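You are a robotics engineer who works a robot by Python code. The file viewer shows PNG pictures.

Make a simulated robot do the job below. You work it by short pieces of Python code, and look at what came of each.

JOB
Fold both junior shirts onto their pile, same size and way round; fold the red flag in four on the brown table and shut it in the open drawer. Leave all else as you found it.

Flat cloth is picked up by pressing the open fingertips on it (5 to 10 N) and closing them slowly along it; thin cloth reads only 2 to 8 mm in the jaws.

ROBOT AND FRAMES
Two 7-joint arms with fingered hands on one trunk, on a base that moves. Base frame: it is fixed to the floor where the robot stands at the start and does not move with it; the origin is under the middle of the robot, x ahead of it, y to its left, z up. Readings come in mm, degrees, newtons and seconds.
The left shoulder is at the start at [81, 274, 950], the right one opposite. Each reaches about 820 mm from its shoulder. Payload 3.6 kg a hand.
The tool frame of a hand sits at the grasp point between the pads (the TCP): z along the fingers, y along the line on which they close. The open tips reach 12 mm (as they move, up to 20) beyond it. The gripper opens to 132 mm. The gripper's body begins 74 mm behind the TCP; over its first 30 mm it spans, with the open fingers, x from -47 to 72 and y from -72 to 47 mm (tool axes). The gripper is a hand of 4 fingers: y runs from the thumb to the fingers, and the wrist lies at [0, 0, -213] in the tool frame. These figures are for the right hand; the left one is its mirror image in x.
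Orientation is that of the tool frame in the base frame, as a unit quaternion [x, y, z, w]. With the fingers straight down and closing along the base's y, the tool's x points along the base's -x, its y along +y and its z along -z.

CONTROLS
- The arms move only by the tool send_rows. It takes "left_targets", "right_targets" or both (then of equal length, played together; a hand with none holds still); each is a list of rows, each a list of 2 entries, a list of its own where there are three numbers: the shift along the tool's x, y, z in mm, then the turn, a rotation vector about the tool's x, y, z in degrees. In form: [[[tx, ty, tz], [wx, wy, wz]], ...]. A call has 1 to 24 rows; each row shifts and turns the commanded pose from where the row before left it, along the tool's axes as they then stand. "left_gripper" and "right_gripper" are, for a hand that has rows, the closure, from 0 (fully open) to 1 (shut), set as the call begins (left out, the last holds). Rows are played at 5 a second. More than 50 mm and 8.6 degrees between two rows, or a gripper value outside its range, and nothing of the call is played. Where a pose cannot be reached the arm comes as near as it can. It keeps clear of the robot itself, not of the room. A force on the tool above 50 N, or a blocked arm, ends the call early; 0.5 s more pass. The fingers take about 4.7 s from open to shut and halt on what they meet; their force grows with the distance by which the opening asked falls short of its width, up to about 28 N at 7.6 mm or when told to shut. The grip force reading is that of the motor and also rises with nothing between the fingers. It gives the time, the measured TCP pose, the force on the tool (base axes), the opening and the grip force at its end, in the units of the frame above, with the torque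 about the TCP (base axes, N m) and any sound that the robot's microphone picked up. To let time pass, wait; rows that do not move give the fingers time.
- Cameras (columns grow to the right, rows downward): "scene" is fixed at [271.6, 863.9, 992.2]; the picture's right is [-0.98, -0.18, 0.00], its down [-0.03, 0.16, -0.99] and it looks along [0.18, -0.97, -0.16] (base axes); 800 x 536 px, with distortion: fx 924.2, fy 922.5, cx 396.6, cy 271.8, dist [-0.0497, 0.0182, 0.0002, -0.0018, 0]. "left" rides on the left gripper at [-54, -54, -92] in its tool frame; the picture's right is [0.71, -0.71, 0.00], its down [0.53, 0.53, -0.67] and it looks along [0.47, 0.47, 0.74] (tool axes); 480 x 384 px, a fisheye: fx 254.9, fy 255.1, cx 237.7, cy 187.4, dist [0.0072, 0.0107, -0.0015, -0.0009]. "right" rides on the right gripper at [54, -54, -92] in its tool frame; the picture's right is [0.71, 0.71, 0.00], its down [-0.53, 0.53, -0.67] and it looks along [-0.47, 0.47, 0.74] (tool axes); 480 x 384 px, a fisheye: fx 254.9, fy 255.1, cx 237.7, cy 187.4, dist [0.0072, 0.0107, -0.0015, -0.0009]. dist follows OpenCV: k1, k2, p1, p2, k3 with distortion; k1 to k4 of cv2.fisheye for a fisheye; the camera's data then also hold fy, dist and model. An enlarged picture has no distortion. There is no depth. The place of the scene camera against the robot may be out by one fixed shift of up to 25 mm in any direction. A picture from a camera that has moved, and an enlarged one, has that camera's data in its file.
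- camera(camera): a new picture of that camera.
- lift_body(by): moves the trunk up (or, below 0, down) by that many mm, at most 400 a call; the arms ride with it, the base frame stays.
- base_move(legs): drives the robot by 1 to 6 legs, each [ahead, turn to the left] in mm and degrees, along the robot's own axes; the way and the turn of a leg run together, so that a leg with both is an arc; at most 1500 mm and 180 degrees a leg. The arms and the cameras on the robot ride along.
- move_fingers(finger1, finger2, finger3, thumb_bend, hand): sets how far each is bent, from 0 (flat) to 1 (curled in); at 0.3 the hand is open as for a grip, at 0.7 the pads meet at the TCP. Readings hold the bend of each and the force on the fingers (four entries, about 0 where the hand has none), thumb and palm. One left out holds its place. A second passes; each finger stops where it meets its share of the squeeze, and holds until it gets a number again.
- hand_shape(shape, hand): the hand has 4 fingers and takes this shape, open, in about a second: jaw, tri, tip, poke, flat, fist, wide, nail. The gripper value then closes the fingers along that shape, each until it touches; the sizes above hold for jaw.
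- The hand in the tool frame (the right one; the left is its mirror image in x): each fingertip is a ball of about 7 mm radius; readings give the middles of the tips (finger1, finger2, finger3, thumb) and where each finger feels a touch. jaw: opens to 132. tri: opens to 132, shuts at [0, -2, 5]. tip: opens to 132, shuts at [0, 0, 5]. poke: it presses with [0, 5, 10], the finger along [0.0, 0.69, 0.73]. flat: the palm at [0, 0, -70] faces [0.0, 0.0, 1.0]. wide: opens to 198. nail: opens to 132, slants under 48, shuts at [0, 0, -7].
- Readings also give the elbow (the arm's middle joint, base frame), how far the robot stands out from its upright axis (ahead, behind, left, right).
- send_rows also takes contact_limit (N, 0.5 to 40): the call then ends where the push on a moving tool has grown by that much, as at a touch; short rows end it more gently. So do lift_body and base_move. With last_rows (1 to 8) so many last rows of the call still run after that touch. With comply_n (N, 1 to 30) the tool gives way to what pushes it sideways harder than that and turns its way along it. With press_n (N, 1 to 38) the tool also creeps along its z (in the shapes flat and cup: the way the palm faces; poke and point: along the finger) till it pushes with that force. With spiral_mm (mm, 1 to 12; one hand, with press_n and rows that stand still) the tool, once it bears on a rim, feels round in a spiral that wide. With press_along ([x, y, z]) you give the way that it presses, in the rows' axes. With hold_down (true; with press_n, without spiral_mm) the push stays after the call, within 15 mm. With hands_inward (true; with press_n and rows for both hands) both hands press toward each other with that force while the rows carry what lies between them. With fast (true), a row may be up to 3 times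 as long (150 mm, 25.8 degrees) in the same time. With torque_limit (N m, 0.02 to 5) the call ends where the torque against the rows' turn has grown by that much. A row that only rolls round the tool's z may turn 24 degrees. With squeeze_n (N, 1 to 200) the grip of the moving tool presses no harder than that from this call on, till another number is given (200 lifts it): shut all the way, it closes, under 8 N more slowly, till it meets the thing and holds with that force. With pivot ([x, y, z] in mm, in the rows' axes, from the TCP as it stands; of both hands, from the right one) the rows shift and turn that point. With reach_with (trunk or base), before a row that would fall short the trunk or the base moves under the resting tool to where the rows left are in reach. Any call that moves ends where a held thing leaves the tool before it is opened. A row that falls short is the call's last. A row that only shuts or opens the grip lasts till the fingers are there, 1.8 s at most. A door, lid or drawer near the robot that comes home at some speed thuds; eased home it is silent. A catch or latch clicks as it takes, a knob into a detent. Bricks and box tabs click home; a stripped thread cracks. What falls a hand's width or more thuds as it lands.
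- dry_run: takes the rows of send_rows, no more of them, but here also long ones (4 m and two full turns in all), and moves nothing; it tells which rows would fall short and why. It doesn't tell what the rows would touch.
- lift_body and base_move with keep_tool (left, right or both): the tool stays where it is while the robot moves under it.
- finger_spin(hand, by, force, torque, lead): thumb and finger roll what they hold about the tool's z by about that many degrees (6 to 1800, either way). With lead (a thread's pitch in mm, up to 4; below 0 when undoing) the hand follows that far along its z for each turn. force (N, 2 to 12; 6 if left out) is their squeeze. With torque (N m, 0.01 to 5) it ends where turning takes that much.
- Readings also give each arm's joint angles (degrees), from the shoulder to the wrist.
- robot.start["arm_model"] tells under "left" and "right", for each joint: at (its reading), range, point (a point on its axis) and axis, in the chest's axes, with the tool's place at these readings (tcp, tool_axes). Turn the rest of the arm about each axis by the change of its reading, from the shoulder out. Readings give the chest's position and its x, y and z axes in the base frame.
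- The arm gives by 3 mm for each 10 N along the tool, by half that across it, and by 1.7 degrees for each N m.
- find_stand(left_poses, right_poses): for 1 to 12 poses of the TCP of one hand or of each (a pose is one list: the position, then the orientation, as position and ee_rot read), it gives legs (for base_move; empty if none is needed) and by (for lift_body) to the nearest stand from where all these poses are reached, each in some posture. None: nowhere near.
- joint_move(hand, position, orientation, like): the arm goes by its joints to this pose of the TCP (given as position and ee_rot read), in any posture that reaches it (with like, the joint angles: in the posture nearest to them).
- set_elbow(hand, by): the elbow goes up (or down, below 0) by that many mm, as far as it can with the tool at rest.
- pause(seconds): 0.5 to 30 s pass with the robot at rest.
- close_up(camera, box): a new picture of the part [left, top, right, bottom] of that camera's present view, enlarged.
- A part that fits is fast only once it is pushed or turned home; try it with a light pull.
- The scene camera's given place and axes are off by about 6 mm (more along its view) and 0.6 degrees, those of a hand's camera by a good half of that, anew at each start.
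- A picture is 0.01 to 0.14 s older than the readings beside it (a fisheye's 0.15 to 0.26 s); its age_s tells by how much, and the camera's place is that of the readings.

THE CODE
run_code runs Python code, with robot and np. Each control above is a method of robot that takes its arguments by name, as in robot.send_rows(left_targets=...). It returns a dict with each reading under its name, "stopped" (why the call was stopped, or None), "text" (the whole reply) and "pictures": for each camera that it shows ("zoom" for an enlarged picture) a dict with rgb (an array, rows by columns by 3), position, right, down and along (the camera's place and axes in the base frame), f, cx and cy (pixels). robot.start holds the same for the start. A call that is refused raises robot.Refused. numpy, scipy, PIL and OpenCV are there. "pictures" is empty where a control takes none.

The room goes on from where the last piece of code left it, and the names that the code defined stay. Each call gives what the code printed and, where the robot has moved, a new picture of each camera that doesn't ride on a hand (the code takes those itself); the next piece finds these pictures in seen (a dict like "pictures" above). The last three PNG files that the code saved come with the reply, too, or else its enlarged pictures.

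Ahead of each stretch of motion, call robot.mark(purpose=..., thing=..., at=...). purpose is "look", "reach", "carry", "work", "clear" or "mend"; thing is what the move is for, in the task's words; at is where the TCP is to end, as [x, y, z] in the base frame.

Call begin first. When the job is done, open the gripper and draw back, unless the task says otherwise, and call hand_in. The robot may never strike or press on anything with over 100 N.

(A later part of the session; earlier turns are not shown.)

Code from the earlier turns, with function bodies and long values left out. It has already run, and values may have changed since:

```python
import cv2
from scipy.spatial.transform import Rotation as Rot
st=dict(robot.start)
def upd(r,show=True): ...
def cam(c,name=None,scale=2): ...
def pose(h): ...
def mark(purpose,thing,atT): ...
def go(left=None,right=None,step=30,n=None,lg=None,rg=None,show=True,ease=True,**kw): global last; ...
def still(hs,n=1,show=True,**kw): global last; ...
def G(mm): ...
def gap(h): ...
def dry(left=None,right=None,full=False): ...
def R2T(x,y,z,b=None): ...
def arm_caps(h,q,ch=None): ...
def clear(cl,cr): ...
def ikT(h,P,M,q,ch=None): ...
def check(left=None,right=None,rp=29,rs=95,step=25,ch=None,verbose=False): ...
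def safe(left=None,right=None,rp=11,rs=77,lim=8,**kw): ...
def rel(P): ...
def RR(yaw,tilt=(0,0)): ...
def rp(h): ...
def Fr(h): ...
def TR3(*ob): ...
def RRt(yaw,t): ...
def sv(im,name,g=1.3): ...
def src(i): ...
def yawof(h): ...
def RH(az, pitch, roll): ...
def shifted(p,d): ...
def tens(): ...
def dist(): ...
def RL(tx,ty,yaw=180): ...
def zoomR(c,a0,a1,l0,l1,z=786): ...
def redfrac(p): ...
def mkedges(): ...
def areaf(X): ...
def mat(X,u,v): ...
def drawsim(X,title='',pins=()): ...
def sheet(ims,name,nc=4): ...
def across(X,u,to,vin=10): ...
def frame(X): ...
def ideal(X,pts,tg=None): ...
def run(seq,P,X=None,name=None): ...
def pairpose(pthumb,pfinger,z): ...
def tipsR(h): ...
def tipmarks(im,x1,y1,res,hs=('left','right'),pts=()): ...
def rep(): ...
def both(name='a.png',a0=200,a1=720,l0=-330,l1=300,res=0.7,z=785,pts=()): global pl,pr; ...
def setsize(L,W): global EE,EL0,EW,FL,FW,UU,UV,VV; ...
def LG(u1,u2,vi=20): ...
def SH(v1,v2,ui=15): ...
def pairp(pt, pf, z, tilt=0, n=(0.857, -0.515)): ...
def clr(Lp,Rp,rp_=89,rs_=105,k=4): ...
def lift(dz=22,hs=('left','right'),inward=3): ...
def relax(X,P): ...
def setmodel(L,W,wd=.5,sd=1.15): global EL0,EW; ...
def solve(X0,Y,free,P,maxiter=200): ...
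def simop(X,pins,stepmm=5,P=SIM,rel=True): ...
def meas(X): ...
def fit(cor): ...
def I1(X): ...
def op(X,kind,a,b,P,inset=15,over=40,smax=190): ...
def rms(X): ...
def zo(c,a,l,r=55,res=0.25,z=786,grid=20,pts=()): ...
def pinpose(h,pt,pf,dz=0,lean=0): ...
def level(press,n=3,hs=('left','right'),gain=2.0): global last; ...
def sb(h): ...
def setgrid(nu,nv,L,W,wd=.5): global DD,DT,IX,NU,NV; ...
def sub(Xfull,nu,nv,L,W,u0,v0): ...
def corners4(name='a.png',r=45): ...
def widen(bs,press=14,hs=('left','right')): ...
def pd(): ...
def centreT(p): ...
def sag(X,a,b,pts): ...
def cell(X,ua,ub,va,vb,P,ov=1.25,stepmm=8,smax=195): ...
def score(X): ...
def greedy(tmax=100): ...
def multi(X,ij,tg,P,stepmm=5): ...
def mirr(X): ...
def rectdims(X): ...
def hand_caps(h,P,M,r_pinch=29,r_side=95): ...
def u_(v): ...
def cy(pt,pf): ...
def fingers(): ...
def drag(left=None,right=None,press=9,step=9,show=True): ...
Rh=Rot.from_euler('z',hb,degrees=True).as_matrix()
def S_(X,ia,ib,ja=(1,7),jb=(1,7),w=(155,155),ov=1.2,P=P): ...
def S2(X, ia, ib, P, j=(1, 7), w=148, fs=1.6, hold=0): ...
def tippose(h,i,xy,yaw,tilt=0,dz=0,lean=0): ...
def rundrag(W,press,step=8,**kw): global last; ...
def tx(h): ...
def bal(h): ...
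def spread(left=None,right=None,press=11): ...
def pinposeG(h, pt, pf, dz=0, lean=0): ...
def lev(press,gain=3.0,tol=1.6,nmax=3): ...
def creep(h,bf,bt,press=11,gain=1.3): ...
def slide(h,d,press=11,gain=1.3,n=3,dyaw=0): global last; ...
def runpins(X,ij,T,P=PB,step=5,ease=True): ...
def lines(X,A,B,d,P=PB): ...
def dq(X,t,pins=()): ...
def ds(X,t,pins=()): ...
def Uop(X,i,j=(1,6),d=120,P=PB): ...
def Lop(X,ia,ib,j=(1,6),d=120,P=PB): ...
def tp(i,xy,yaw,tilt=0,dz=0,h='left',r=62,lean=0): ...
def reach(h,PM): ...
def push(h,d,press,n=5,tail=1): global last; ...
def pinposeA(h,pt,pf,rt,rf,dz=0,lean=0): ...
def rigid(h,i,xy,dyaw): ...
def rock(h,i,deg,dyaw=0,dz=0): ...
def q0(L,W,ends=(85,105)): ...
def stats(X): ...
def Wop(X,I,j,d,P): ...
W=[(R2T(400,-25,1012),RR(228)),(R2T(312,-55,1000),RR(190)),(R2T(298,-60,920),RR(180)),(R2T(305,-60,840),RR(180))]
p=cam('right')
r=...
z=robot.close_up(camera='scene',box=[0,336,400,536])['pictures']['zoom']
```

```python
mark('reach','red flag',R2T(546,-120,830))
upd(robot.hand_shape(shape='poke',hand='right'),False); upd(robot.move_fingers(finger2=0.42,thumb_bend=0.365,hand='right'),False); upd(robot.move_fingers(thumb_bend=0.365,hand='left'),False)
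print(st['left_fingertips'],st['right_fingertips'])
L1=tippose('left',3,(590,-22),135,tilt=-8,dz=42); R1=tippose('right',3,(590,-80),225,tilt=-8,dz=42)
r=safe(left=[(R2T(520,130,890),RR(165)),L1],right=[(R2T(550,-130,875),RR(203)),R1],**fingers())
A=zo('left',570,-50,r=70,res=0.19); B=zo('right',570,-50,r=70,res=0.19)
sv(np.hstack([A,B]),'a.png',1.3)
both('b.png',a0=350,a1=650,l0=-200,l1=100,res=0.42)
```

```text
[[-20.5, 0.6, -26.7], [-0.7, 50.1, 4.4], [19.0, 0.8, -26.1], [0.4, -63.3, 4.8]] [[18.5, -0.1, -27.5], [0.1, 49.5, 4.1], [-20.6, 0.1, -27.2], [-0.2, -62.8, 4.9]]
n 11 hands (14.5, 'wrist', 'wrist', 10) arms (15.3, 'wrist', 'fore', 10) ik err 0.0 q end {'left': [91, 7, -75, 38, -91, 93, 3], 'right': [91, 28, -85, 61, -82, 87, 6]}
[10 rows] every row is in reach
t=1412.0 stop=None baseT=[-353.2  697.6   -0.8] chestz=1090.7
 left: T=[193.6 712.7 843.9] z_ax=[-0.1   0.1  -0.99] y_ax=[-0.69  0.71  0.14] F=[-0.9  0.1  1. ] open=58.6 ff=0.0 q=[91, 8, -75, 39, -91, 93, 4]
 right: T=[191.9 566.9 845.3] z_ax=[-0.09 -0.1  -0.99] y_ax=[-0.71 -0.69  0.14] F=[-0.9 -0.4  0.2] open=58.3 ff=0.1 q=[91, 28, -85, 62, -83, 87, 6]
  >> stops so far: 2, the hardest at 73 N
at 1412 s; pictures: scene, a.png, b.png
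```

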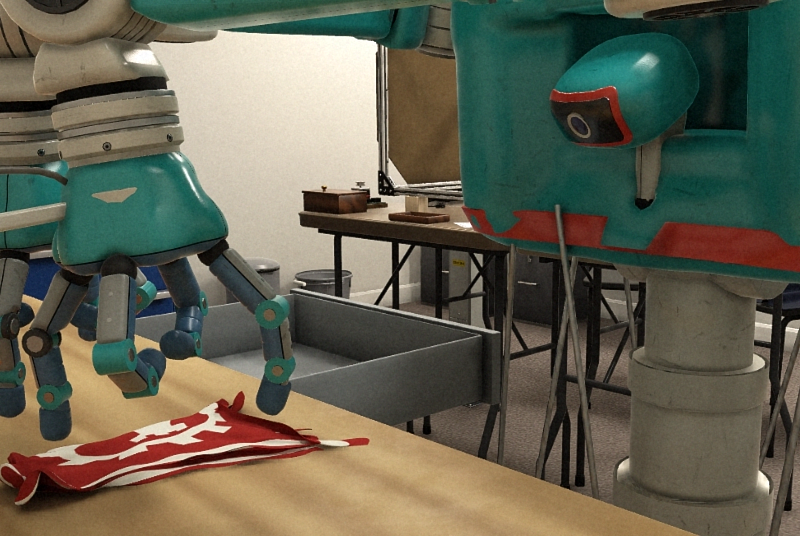

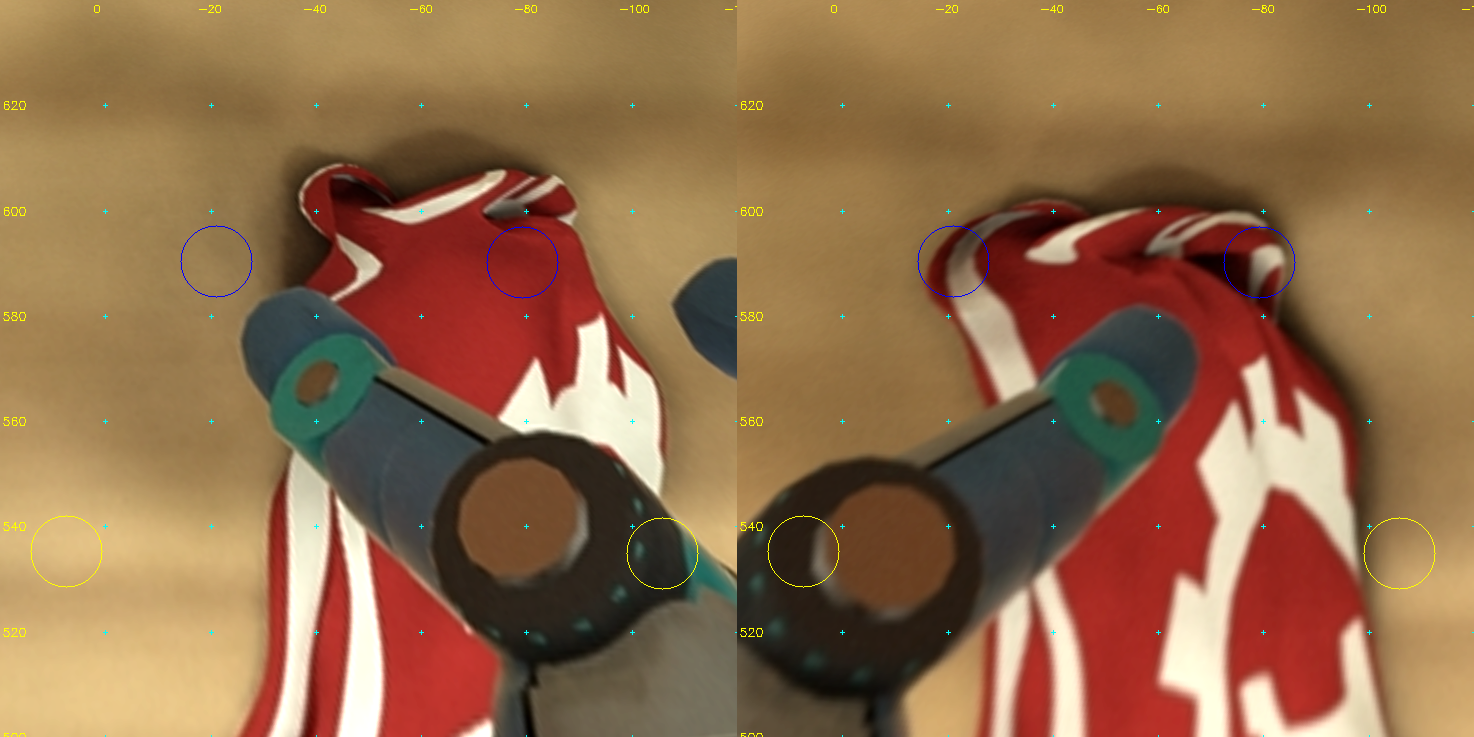

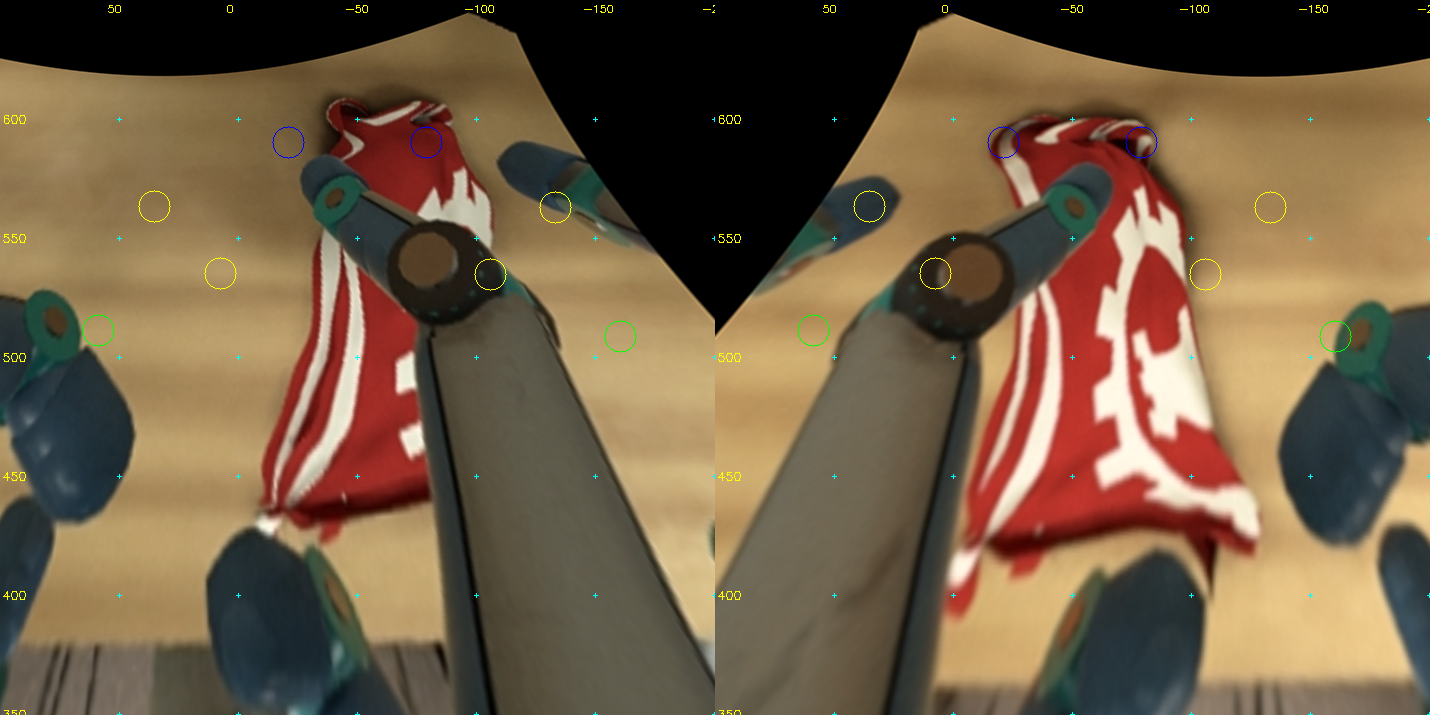

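```python
for yl,yr,tl,ln in ((120,240,5,0),(115,245,5,0),(125,235,5,5),(120,240,4,5),(110,250,5,0)):
    Lp=tippose('left',3,(596,-42),yl,tilt=-tl,lean=ln); Rp=tippose('right',3,(589,-77),yr,tilt=-tl,lean=-ln)
    print(yl,yr,tl,ln,(Lp[1][:,2]@Rh).round(2),clr(Lp,Rp,63,-1,4),reach('left',Lp)[0],reach('right',Rp)[0])
    Lh=(Lp[0]+[0,0,5],Lp[1]); Rh_=(Rp[0]+[0,0,5],Rp[1]); check(left=[Lh],right=[Rh_],**fingers()); dry(left=[Lh],right=[Rh_])
```

```text
120 240 5 0 [-0.04  0.08 -1.  ] [(('thumb', 'thumb'), 8.2), (('palm', 'palm'), 19.0), (('wrist', 'wrist'), 22.4), (('wrist', 'palm'), 28.8)] 0.2 0.0
n 4 hands (8.2, 'thumb', 'thumb', 3) arms (16.7, 'wrist', 'fore', 0) ik err 0.0 q end {'left': [89, -1, -77, 23, -93, 86, -20], 'right': [87, 28, -86, 61, -86, 81, -10]}
[2 rows] every row is in reach
115 245 5 0 [-0.04  0.08 -1.  ] [(('thumb', 'thumb'), 7.9), (('cam', 'cam'), 21.0), (('palm', 'palm'), 23.2), (('wrist', 'wrist'), 25.8)] 0.4 0.0
n 5 hands (7.8, 'thumb', 'thumb', 4) arms (16.7, 'wrist', 'fore', 0) ik err 0.1 q end {'left': [90, -3, -77, 18, -93, 85, -27], 'right': [87, 27, -86, 60, -87, 81, -16]}
[3 rows] every row is in reach
125 235 5 5 [-0.12  0.02 -0.99] [(('thumb', 'thumb'), 12.2), (('palm', 'palm'), 26.0), (('wrist', 'palm'), 36.9), (('palm', 'wrist'), 37.2)] 2.2 0.0
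n 3 hands (12.2, 'thumb', 'thumb', 2) arms (24.4, 'wrist', 'fore', 0) ik err 1.9 q end {'left': [90, -5, -75, 12, -90, 87, -23], 'right': [86, 27, -84, 56, -82, 83, -10]}
[2 rows] left hand would fall short: row 2 (row 2: the arm is stretched; short by 7.0 mm and 2.0 degrees; the last pose is in reach with the trunk moved by -50.0 mm; with reach_with the robot looks for a place from which the rows are in reach)
120 240 4 5 [-0.11  0.02 -0.99] [(('thumb', 'thumb'), 12.6), (('palm', 'palm'), 32.9), (('wrist', 'palm'), 43.8), (('palm', 'wrist'), 44.1)] 2.4 0.0
n 4 hands (12.5, 'thumb', 'thumb', 3) arms (22.9, 'wrist', 'fore', 0) ik err 2.0 q end {'left': [90, -4, -75, 11, -90, 86, -28], 'right': [85, 27, -84, 56, -83, 82, -15]}
[2 rows] left hand would fall short: row 2 (row 2: the arm is stretched; short by 7.0 mm and 2.0 degrees; the last pose is in reach with the trunk moved by -50.0 mm; with reach_with the robot looks for a place from which the rows are in reach)
110 250 5 0 [-0.03  0.08 -1.  ] [(('thumb', 'thumb'), 7.6), (('cam', 'cam'), 10.4), (('palm', 'palm'), 26.6), (('wrist', 'wrist'), 28.6)] 1.2 0.0
n 6 hands (7.6, 'thumb', 'thumb', 5) arms (16.7, 'wrist', 'fore', 0) ik err 0.7 q end {'left': [91, -5, -77, 12, -93, 85, -36], 'right': [87, 27, -86, 58, -87, 81, -22]}
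[3 rows] every row is in reach
at 1412 s; pictures: scene
```

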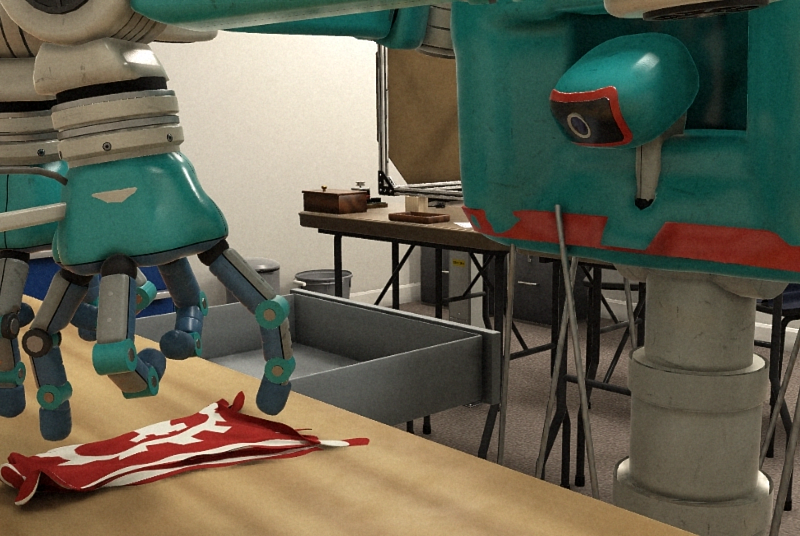

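```python
mark('reach','red flag',R2T(558,-131,815))
upd(robot.lift_body(by=-60,keep_tool='both'))
L1=tippose('left',3,(596,-41),120,tilt=-6,dz=22); R1=tippose('right',3,(589,-77),240,tilt=-6,dz=22)
r=safe(left=[L1],right=[R1],lim=6,**fingers(),contact_limit=5)
A=zo('left',575,-55,r=55,res=0.15); B=zo('right',575,-55,r=55,res=0.15)
sv(np.hstack([A,B]),'a.png',1.3)
z=robot.close_up(camera='scene',box=[0,430,150,530])['pictures']['zoom']; sv(z['rgb'],'c.png',1.3)
```

```text
t=1413.6 stop=None baseT=[-353.2  697.6   -0.8] chestz=1032.5
 left: T=[193.8 711.7 844.1] z_ax=[-0.1   0.1  -0.99] y_ax=[-0.69  0.71  0.14] F=[-1.  -0.4  0.7] open=58.6 ff=0.0 q=[97, 13, -72, 46, -89, 98, 7]
 right: T=[191.8 566.1 846.7] z_ax=[-0.09 -0.1  -0.99] y_ax=[-0.71 -0.69  0.14] F=[-0.8 -0.5  0. ] open=58.3 ff=0.1 q=[98, 32, -84, 66, -79, 92, 8]
  >> stops so far: 2, the hardest at 73 N
n 3 hands (8.0, 'thumb', 'thumb', 2) arms (15.1, 'wrist', 'fore', 0) ik err 0.0 q end {'left': [96, 8, -74, 37, -92, 94, -12], 'right': [95, 32, -84, 66, -82, 88, -8]}
[2 rows] every row is in reach
t=1415.3 stop=None baseT=[-353.2  697.6   -0.8] chestz=1032.5
 left: T=[211.9 703.6 821.3] z_ax=[-0.05  0.09 -0.99] y_ax=[-0.49  0.86  0.11] F=[-1. -0.  1.] open=58.6 ff=0.0 q=[97, 8, -74, 38, -92, 94, -12]
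 right: T=[203.7 559.1 821.5] z_ax=[-0.05 -0.09 -0.99] y_ax=[-0.51 -0.86  0.1 ] F=[-1.2 -0.2  0.3] open=58.3 ff=0.1 q=[95, 33, -84, 66, -83, 88, -8]
  >> stops so far: 2, the hardest at 73 N
at 1416 s; pictures: scene, a.png, c.png
```

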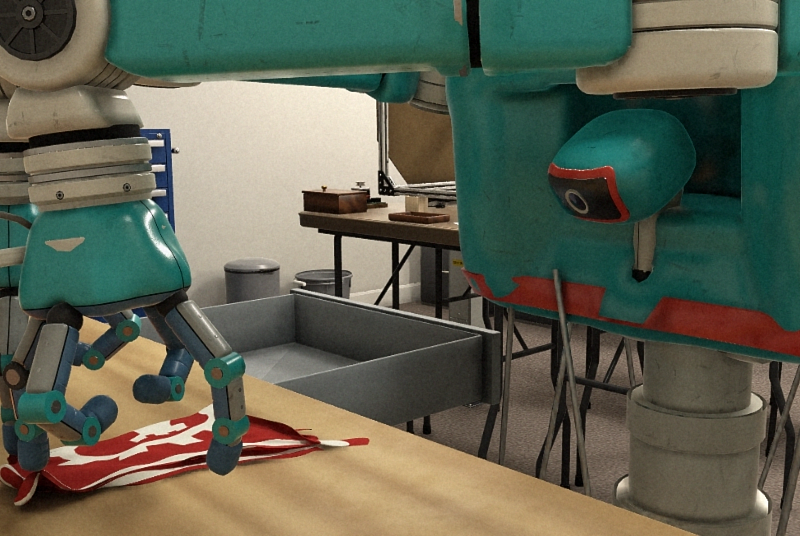

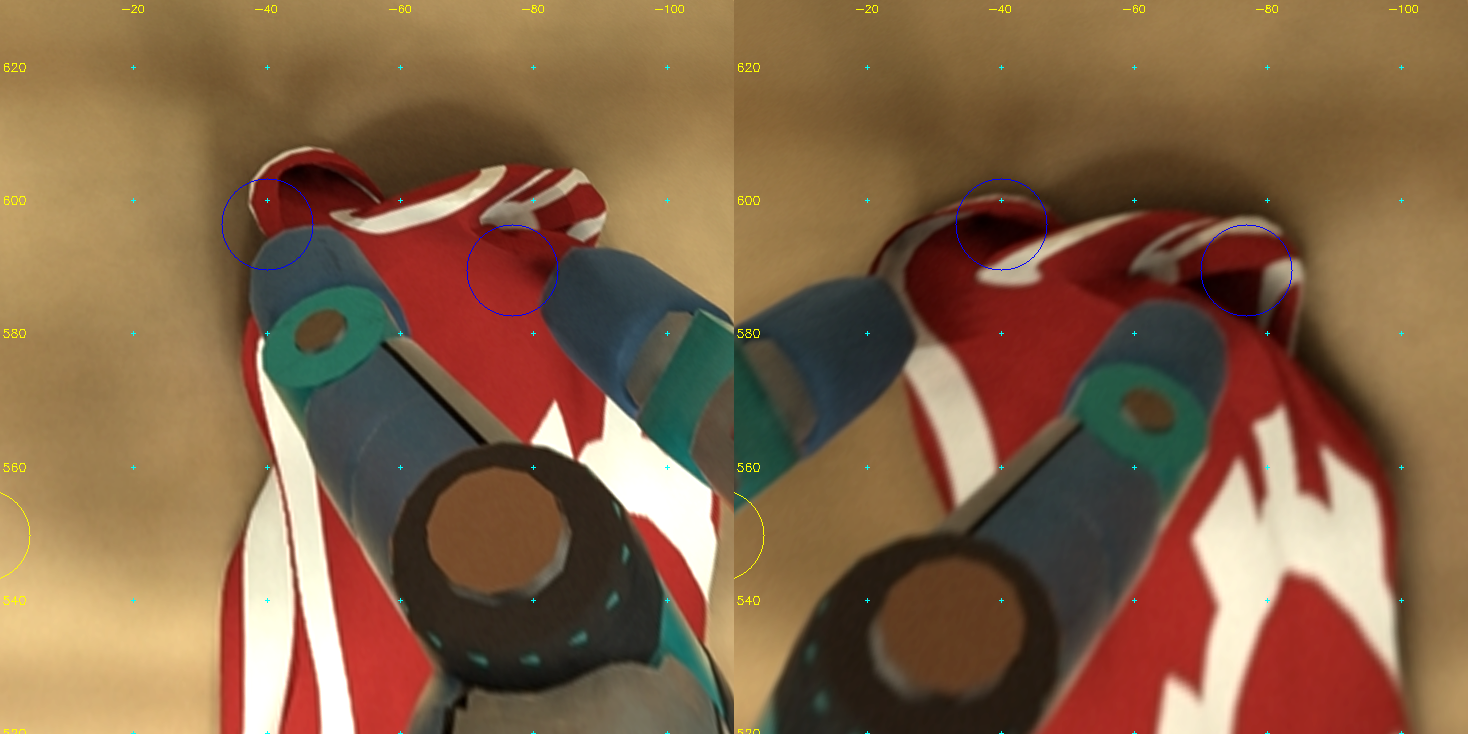

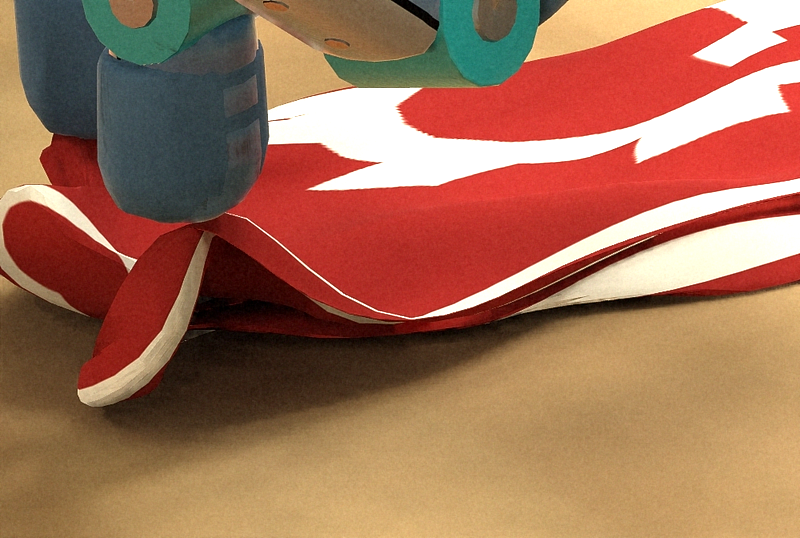

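```python
L1=tippose('left',3,(594,-43),120,tilt=-7,dz=6); R1=tippose('right',3,(588,-77),240,tilt=-7,dz=6)
r=go(left=[L1],right=[R1],step=8,show=False,contact_limit=6); print(r['stopped'])
mark('work','red flag',R2T(558,-168,800))
still(['left','right'],4,show=False,press_n=7); push(None,dict(left=(0,5),right=(0,-5)),13,n=2); print(st['left_finger forces'],st['right_finger forces'])
push(None,dict(left=(1,20),right=(1,-20)),14,n=4); print(st['left_finger forces'],st['right_finger forces'])
A=zo('left',570,-60,r=70,res=0.19); B=zo('right',570,-60,r=70,res=0.19)
sv(np.hstack([A,B]),'a.png',1.3)
z=robot.close_up(camera='scene',box=[0,380,300,536])['pictures']['zoom']; sv(z['rgb'],'c.png',1.3)
```

```text
None
None L [[537.5, 59.6, 800.3], [594.3, -39.1, 786.9]] [-2.1 -1.   9.5] R [[527.9, -181.3, 801.5], [588.0, -77.1, 790.9]] [-2.2  0.3 10.9]
[0.1, 0.0, 0.1, 0.0, 0.0, 0.0] [0.0, 0.1, 0.0, 0.0, 0.1, 0.0]
None L [[539.2, 79.3, 797.7], [596.9, -24.2, 787.4]] [-1.  -2.2 11.4] R [[530.3, -200.0, 799.7], [592.2, -92.7, 791.0]] [-1.4  2.8 11.8]
[0.1, 0.1, 0.0, 0.0, 0.1, 0.1] [0.0, 0.0, 0.0, 0.1, 0.1, 0.1]
at 1422 s; pictures: scene, a.png, c.png
```

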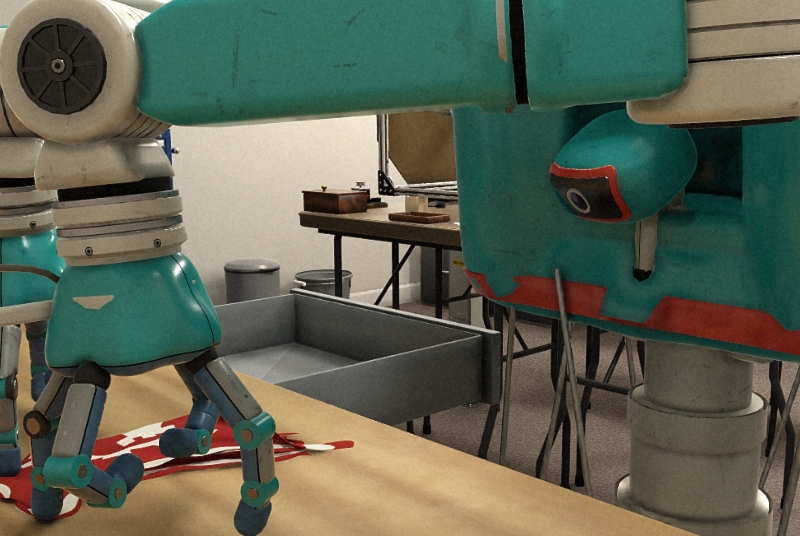

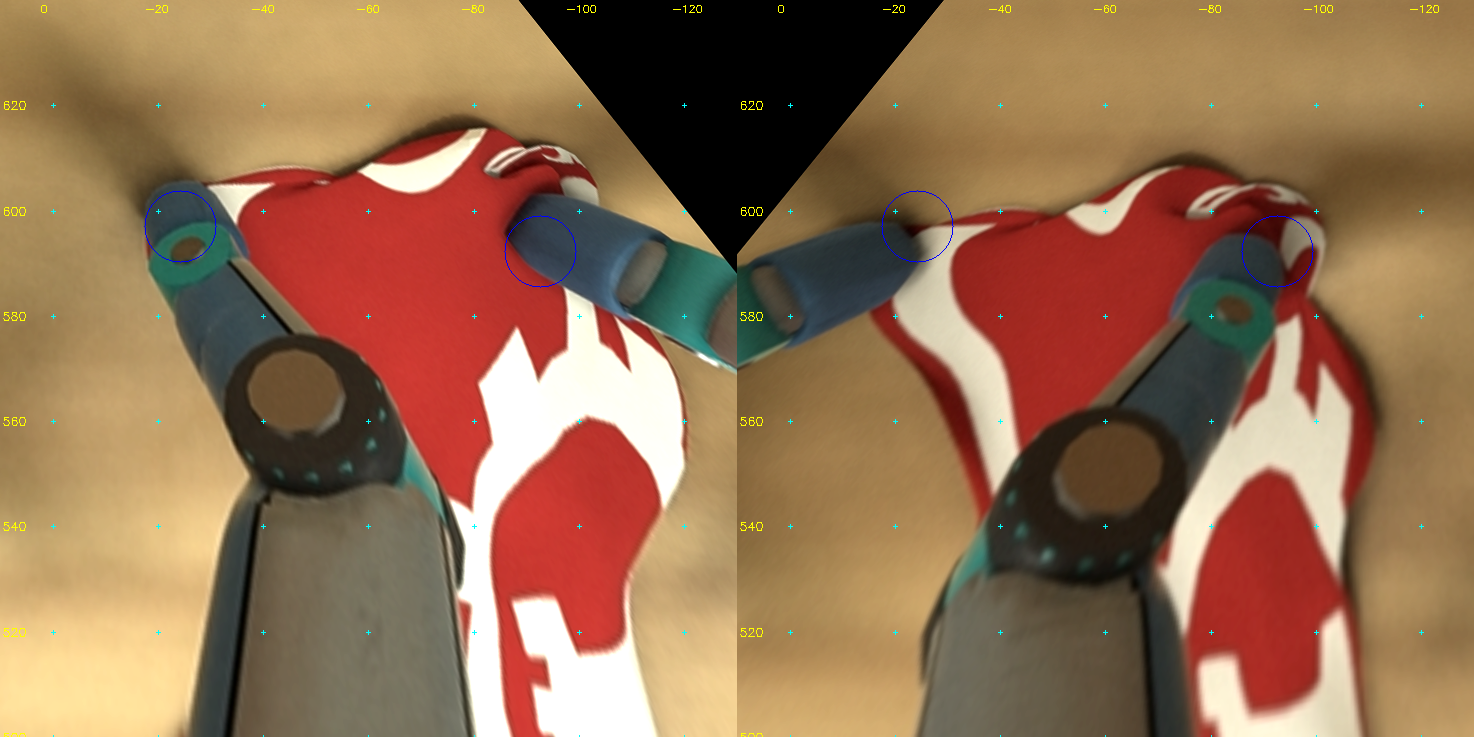

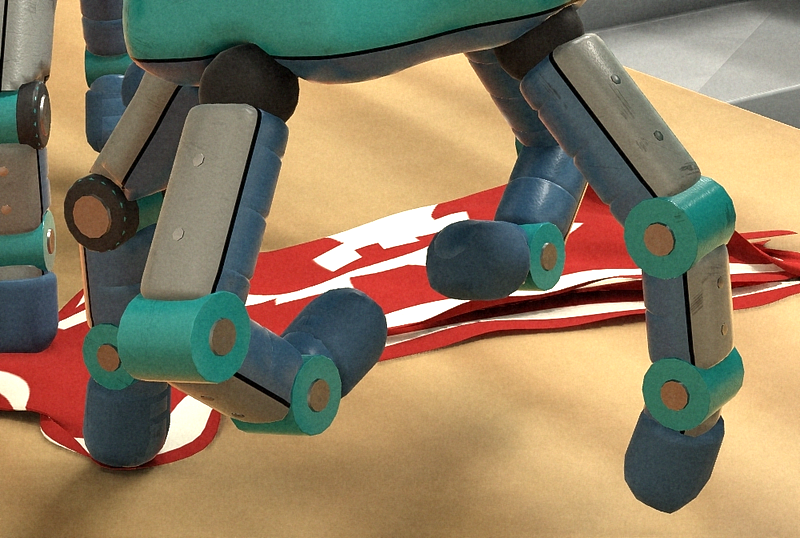

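```python
push(None,dict(left=(0,2),right=(1,-32)),16,n=6); print(st['left_finger forces'],st['right_finger forces'])
A=zo('left',565,-70,r=75,res=0.2); B=zo('right',565,-70,r=75,res=0.2)
sv(np.hstack([A,B]),'a.png',1.3)
both('b.png',a0=350,a1=650,l0=-220,l1=80,res=0.42)
```

```text
None L [[539.3, 80.3, 796.0], [597.0, -23.9, 787.0]] [-1.9 -1.9 15.7] R [[530.7, -231.6, 797.9], [593.8, -121.4, 791.4]] [-1.3  3.9 14. ]
[0.1, 0.1, 0.0, 0.0, 0.2, 0.1] [0.0, 0.0, 0.0, 0.0, 0.1, 0.0]
at 1425 s; pictures: scene, a.png, b.png
```

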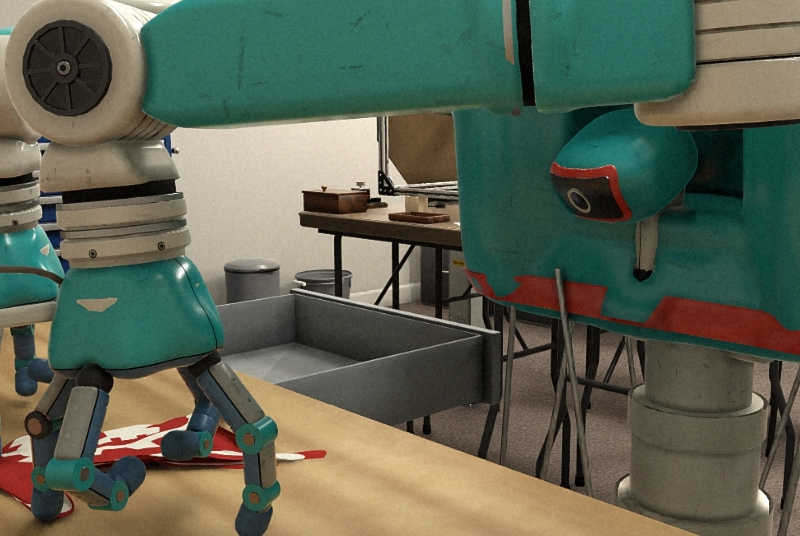

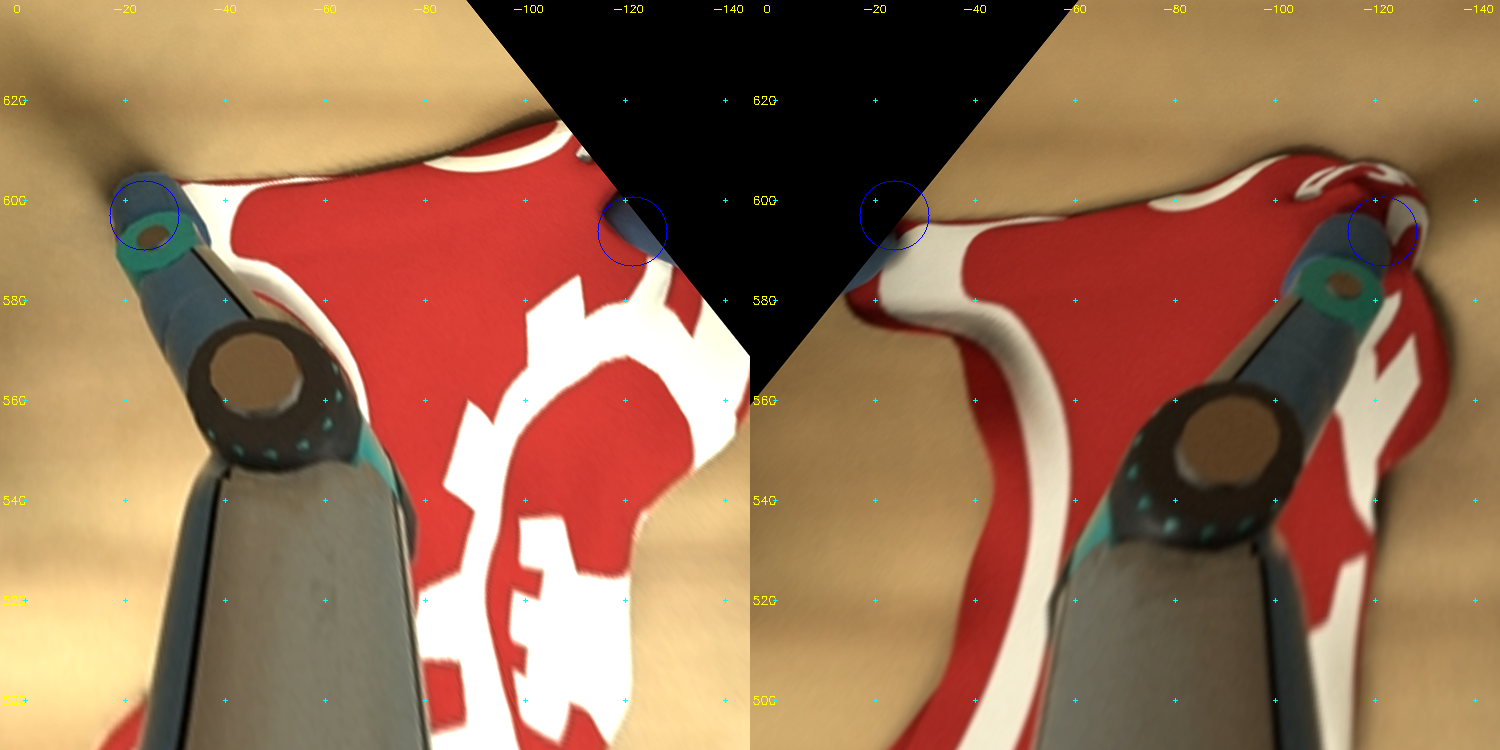

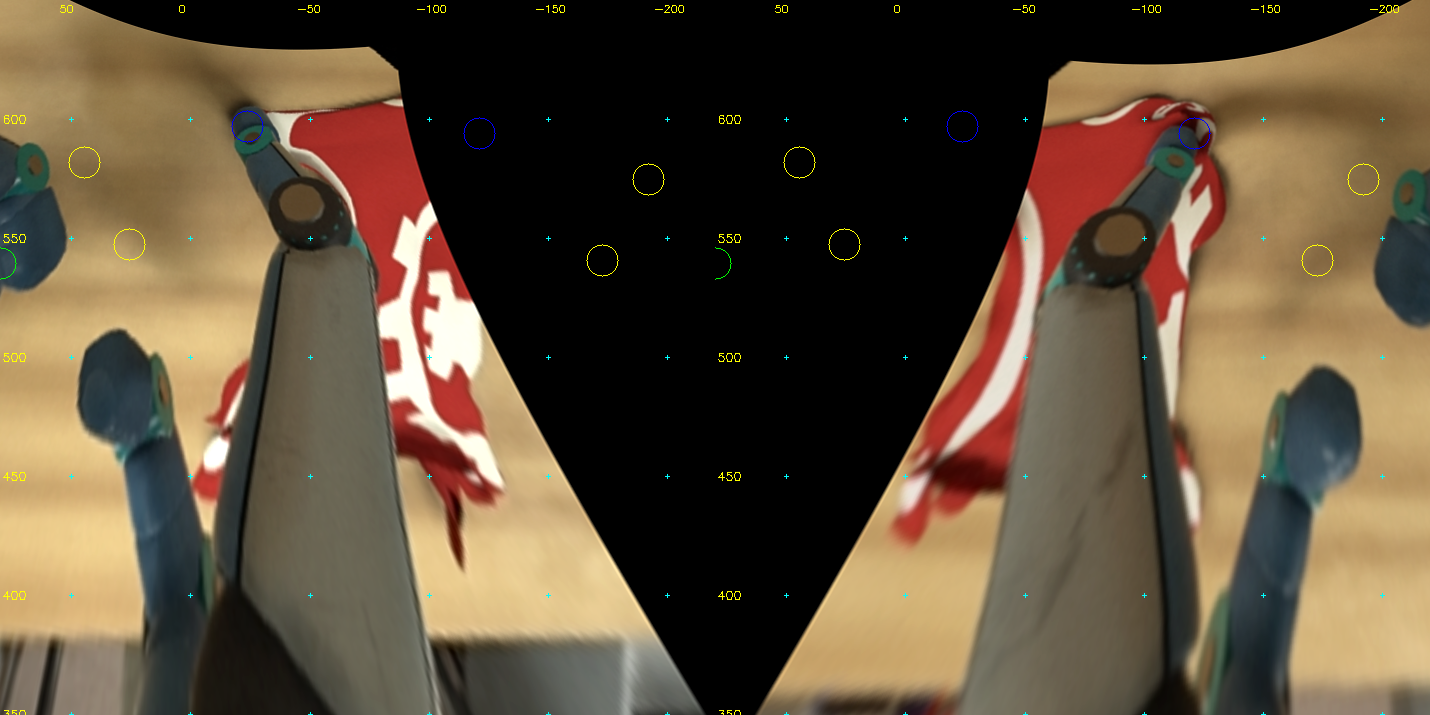

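```python
push(None,dict(left=(0,2),right=(0,-17)),16,n=3); print(st['left_finger forces'],st['right_finger forces'])
sv(zo('right',565,-80,r=75,res=0.2),'a.png',1.3)
push(None,dict(left=(0,-6),right=(0,12)),8,n=3)
mark('clear','red flag',R2T(555,-185,840))
W={h:[(pose(h)[0]+[0,0,42],pose(h)[1])] for h in('left','right')}
r=go(**W,step=12,show=False)
if r['stopped']: r=go(**W,step=14,show=False)
both('b.png',a0=350,a1=650,l0=-220,l1=80,res=0.42)
```

```text
None L [[538.8, 82.8, 795.6], [597.6, -22.7, 787.5]] [-1.3 -3.3 14.6] R [[530.7, -248.2, 797.5], [593.8, -138.1, 791.0]] [-1.8  4.2 16.1]
[0.0, 0.0, 0.0, 0.0, 0.2, 0.0] [0.1, 0.0, 0.1, 0.0, 0.0, 0.0]
None L [[539.7, 78.3, 798.4], [596.5, -24.6, 787.1]] [-0.9 -0.8 10.6] R [[531.8, -239.7, 800.5], [593.9, -136.8, 791.5]] [ 1.3 -1.9 11.8]
at 1434 s; pictures: scene, a.png, b.png
```

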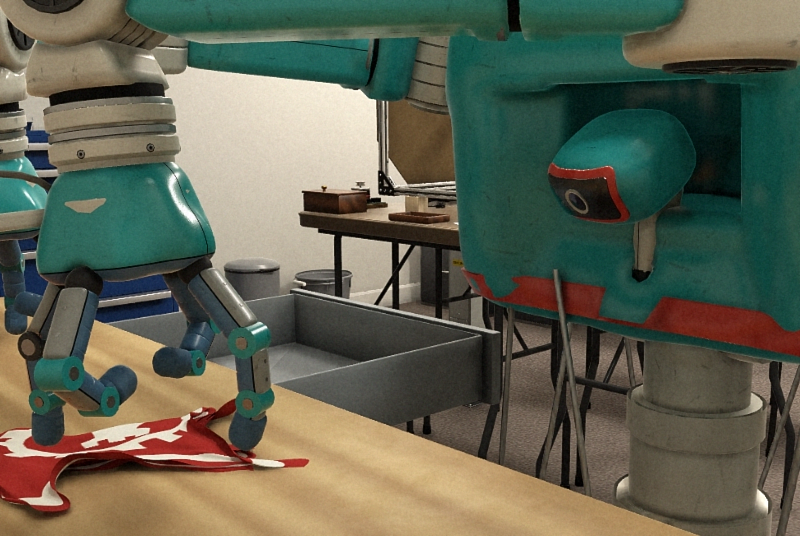

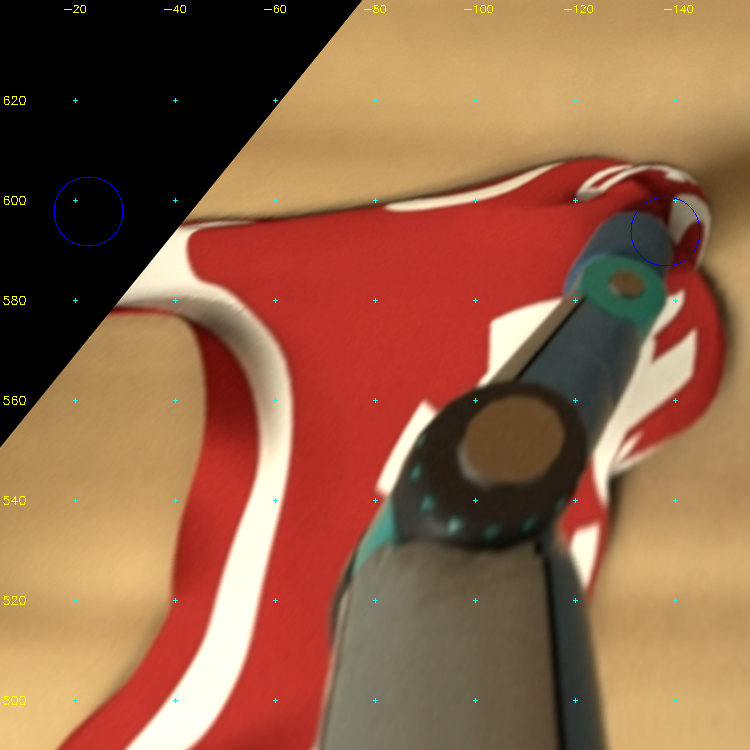

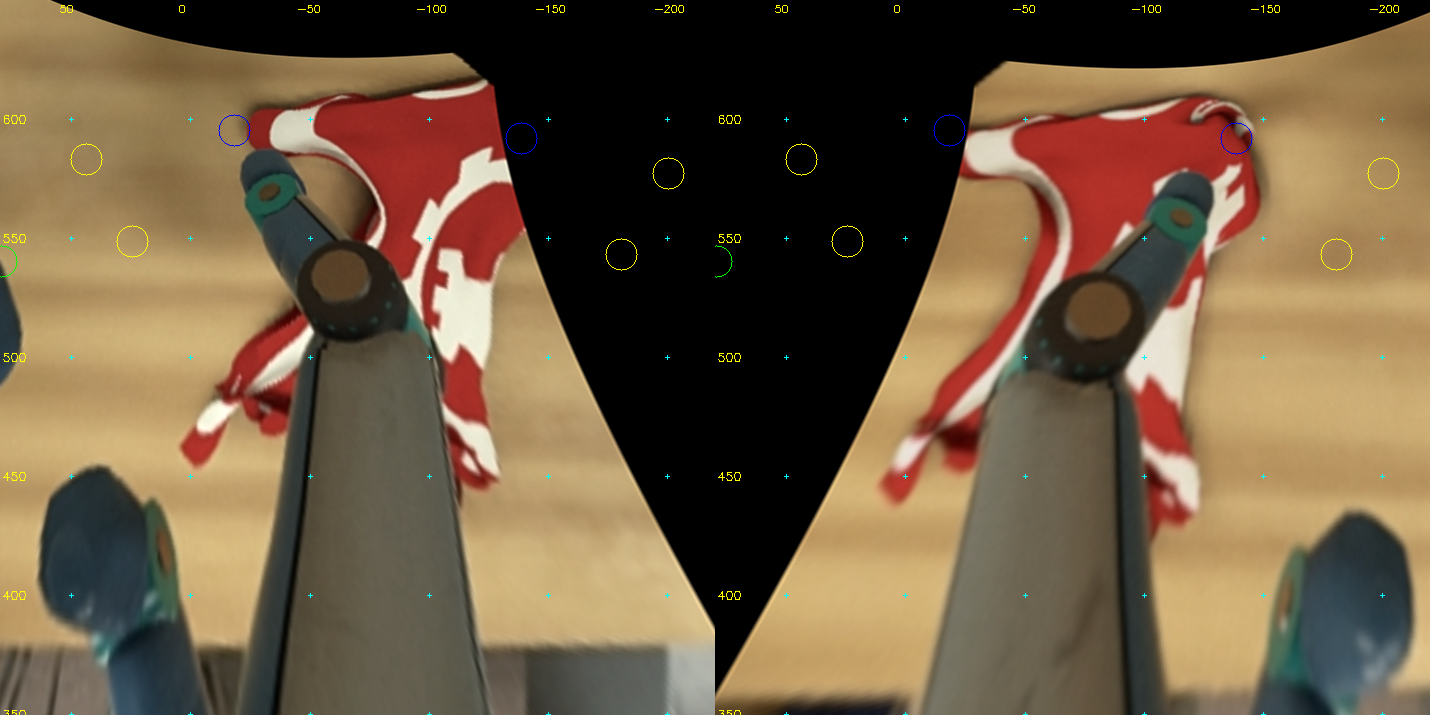

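```python
def chk2(Lp,Rp,rpL=65,rpR=65):
    ql,e1,_=ikT('left',Lp[0],Lp[1],np.array(st['left_joint angles'])); qr,e2,_=ikT('right',Rp[0],Rp[1],np.array(st['right_joint angles']))
    cl=hand_caps('left',Lp[0],Lp[1],rpL,-1); cr=hand_caps('right',Rp[0],Rp[1],rpR,-1); al=arm_caps('left',ql,None); ar=arm_caps('right',qr,None)
    print('  hands',clr(Lp,Rp,65,-1,2),'arms',min(clear(al,cr+ar),clear(cl,ar)),round(e1,1),round(e2,1),np.round(ql).astype(int),np.round(qr).astype(int))
for ln in (0,4):
    print('right far',ln); chk2(pinposeA('left',(456,-112),(489,-26),35,58,lean=-ln),pinposeA('right',(586,-32),(592,-134),37,65,lean=-ln))
    print('right far, other lean',ln); chk2(pinposeA('left',(456,-112),(489,-26),35,58,lean=ln),pinposeA('right',(586,-32),(592,-134),37,65,lean=ln))
    print('left far',ln); chk2(pinposeA('left',(600,-139),(595,-38),65,37,lean=ln),pinposeA('right',(478,-20),(445,-108),58,35,lean=ln))
    print('left far, other lean',ln); chk2(pinposeA('left',(600,-139),(595,-38),65,37,lean=-ln),pinposeA('right',(478,-20),(445,-108),58,35,lean=-ln))
```

```text
right far 0
  hands [(('sideB', 'sideB'), 7.4), (('palm', 'palm'), 12.3)] arms (np.float64(-15.8), 'wrist', 'fore') 0.0 0.1 [ 94   7 -75  63 -94  87 -37] [ 94  21 -82  50 -84  82 -46]
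right far, other lean 0
  hands [(('sideB', 'sideB'), 7.4), (('palm', 'palm'), 12.3)] arms (np.float64(-15.8), 'wrist', 'fore') 0.0 0.1 [ 94   7 -75  63 -94  87 -37] [ 94  21 -82  50 -84  82 -46]
left far 0
  hands [(('palm', 'cam'), -9.1), (('wrist', 'cam'), 1.8)] arms (np.float64(-11.1), 'fore', 'wrist') 18.6 0.0 [ 99  -9 -76  11 -89  80 -48] [ 92  36 -83  95 -89  80   8]
left far, other lean 0
  hands [(('palm', 'cam'), -9.1), (('wrist', 'cam'), 1.8)] arms (np.float64(-11.1), 'fore', 'wrist') 18.6 0.0 [ 99  -9 -76  11 -89  80 -48] [ 92  36 -83  95 -89  80   8]
right far 4
  hands [(('sideB', 'sideB'), 9.6), (('palm', 'sideB'), 26.0)] arms (np.float64(-3.2), 'wrist', 'fore') 0.0 0.1 [ 93   9 -76  69 -97  84 -33] [ 94  17 -81  41 -82  86 -51]
right far, other lean 4
  hands [(('palm', 'palm'), -2.9), (('wrist', 'wrist'), 2.7)] arms (np.float64(-33.6), 'wrist', 'fore') 0.0 0.0 [ 94   4 -74  56 -91  90 -41] [ 94  24 -83  58 -87  79 -41]
left far 4
  hands [(('palm', 'cam'), 6.1), (('wrist', 'cam'), 17.6)] arms (np.float64(-1.5), 'fore', 'wrist') 24.3 0.0 [ 99  -8 -75  11 -87  81 -49] [ 92  36 -83  98 -93  80  12]
left far, other lean 4
  hands [(('palm', 'cam'), -23.8), (('wrist', 'cam'), -12.2)] arms (np.float64(-22.5), 'fore', 'wrist') 12.8 0.0 [ 99 -10 -76  11 -91  79 -47] [ 91  36 -82  92 -85  80   4]
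at 1434 s; pictures: none, as the robot has not moved
```

```python
for a,b in ((9,4),(11,4),(9,7),(12,6)):
    print(a,b); Lp=pinposeA('left',(456,-112),(489,-26),35,58,lean=-a); Rp=pinposeA('right',(586,-32),(592,-134),37,65,lean=-b); chk2(Lp,Rp)
print(st['left_elbow'] if 'left_elbow' in st else [k for k in st])
```

```text
9 4
  hands [(('sideB', 'sideB'), 11.0), (('palm', 'sideB'), 32.7)] arms (np.float64(13.5), 'fore', 'fore') 0.0 0.1 [  93   12  -77   75 -101   81  -28] [ 94  17 -81  41 -82  86 -51]
11 4
  hands [(('sideB', 'sideB'), 12.0), (('palm', 'sideB'), 35.4)] arms (np.float64(20.1), 'fore', 'fore') 0.0 0.1 [  93   12  -77   78 -103   80  -26] [ 94  17 -81  41 -82  86 -51]
9 7
  hands [(('sideB', 'sideB'), 13.1), (('palm', 'sideB'), 33.9)] arms (np.float64(6.3), 'wrist', 'fore') 0.0 0.2 [  93   12  -77   75 -101   81  -28] [ 94  13 -81  32 -81  90 -56]
12 6
  hands [(('sideB', 'sideB'), 13.8), (('palm', 'sideB'), 37.6)] arms (np.float64(19.0), 'fore', 'fore') 0.0 0.2 [  93   13  -78   79 -103   79  -25] [ 94  14 -81  35 -81  89 -54]
[188.9, 424.1, 1053.9]
at 1434 s; pictures: none, as the robot has not moved
```

```python
mark('reach','red flag',R2T(470,-78,795))
upd(robot.move_fingers(finger2=0.385,thumb_bend=0.53,hand='left'),False); upd(robot.move_fingers(finger2=0.35,thumb_bend=0.52,hand='right'),False)
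print(gap('left'),gap('right'))
L1=pinpose('left',(458,-112),(491,-26),dz=40,lean=-10); R1=pinpose('right',(586,-32),(592,-134),dz=36,lean=-3)
Lm=(R2T(490,-5,845),RR(92)@Rot.from_euler('y',-6,degrees=True).as_matrix()); Rm=(R2T(580,-150,845),RR(256))
r=safe(left=[Lm,L1],right=[Rm,R1],lim=7,**fingers())
A=zo('left',480,-70,r=75,res=0.2); B=zo('right',570,-80,r=75,res=0.2)
sv(np.hstack([A,B]),'a.png',1.3)
both('b.png',a0=350,a1=650,l0=-220,l1=80,res=0.42)
```

```text
94.6 100.9
n 9 hands (-2.9, 'cam', 'palm', 5) arms (14.8, 'wrist', 'fore', 8) ik err 0.0 q end {'left': [96, 13, -74, 77, -99, 84, -28], 'right': [97, 19, -80, 44, -82, 89, -49]}
[8 rows] every row is in reach
NOT RUN
at 1435 s; pictures: scene, a.png, b.png
```

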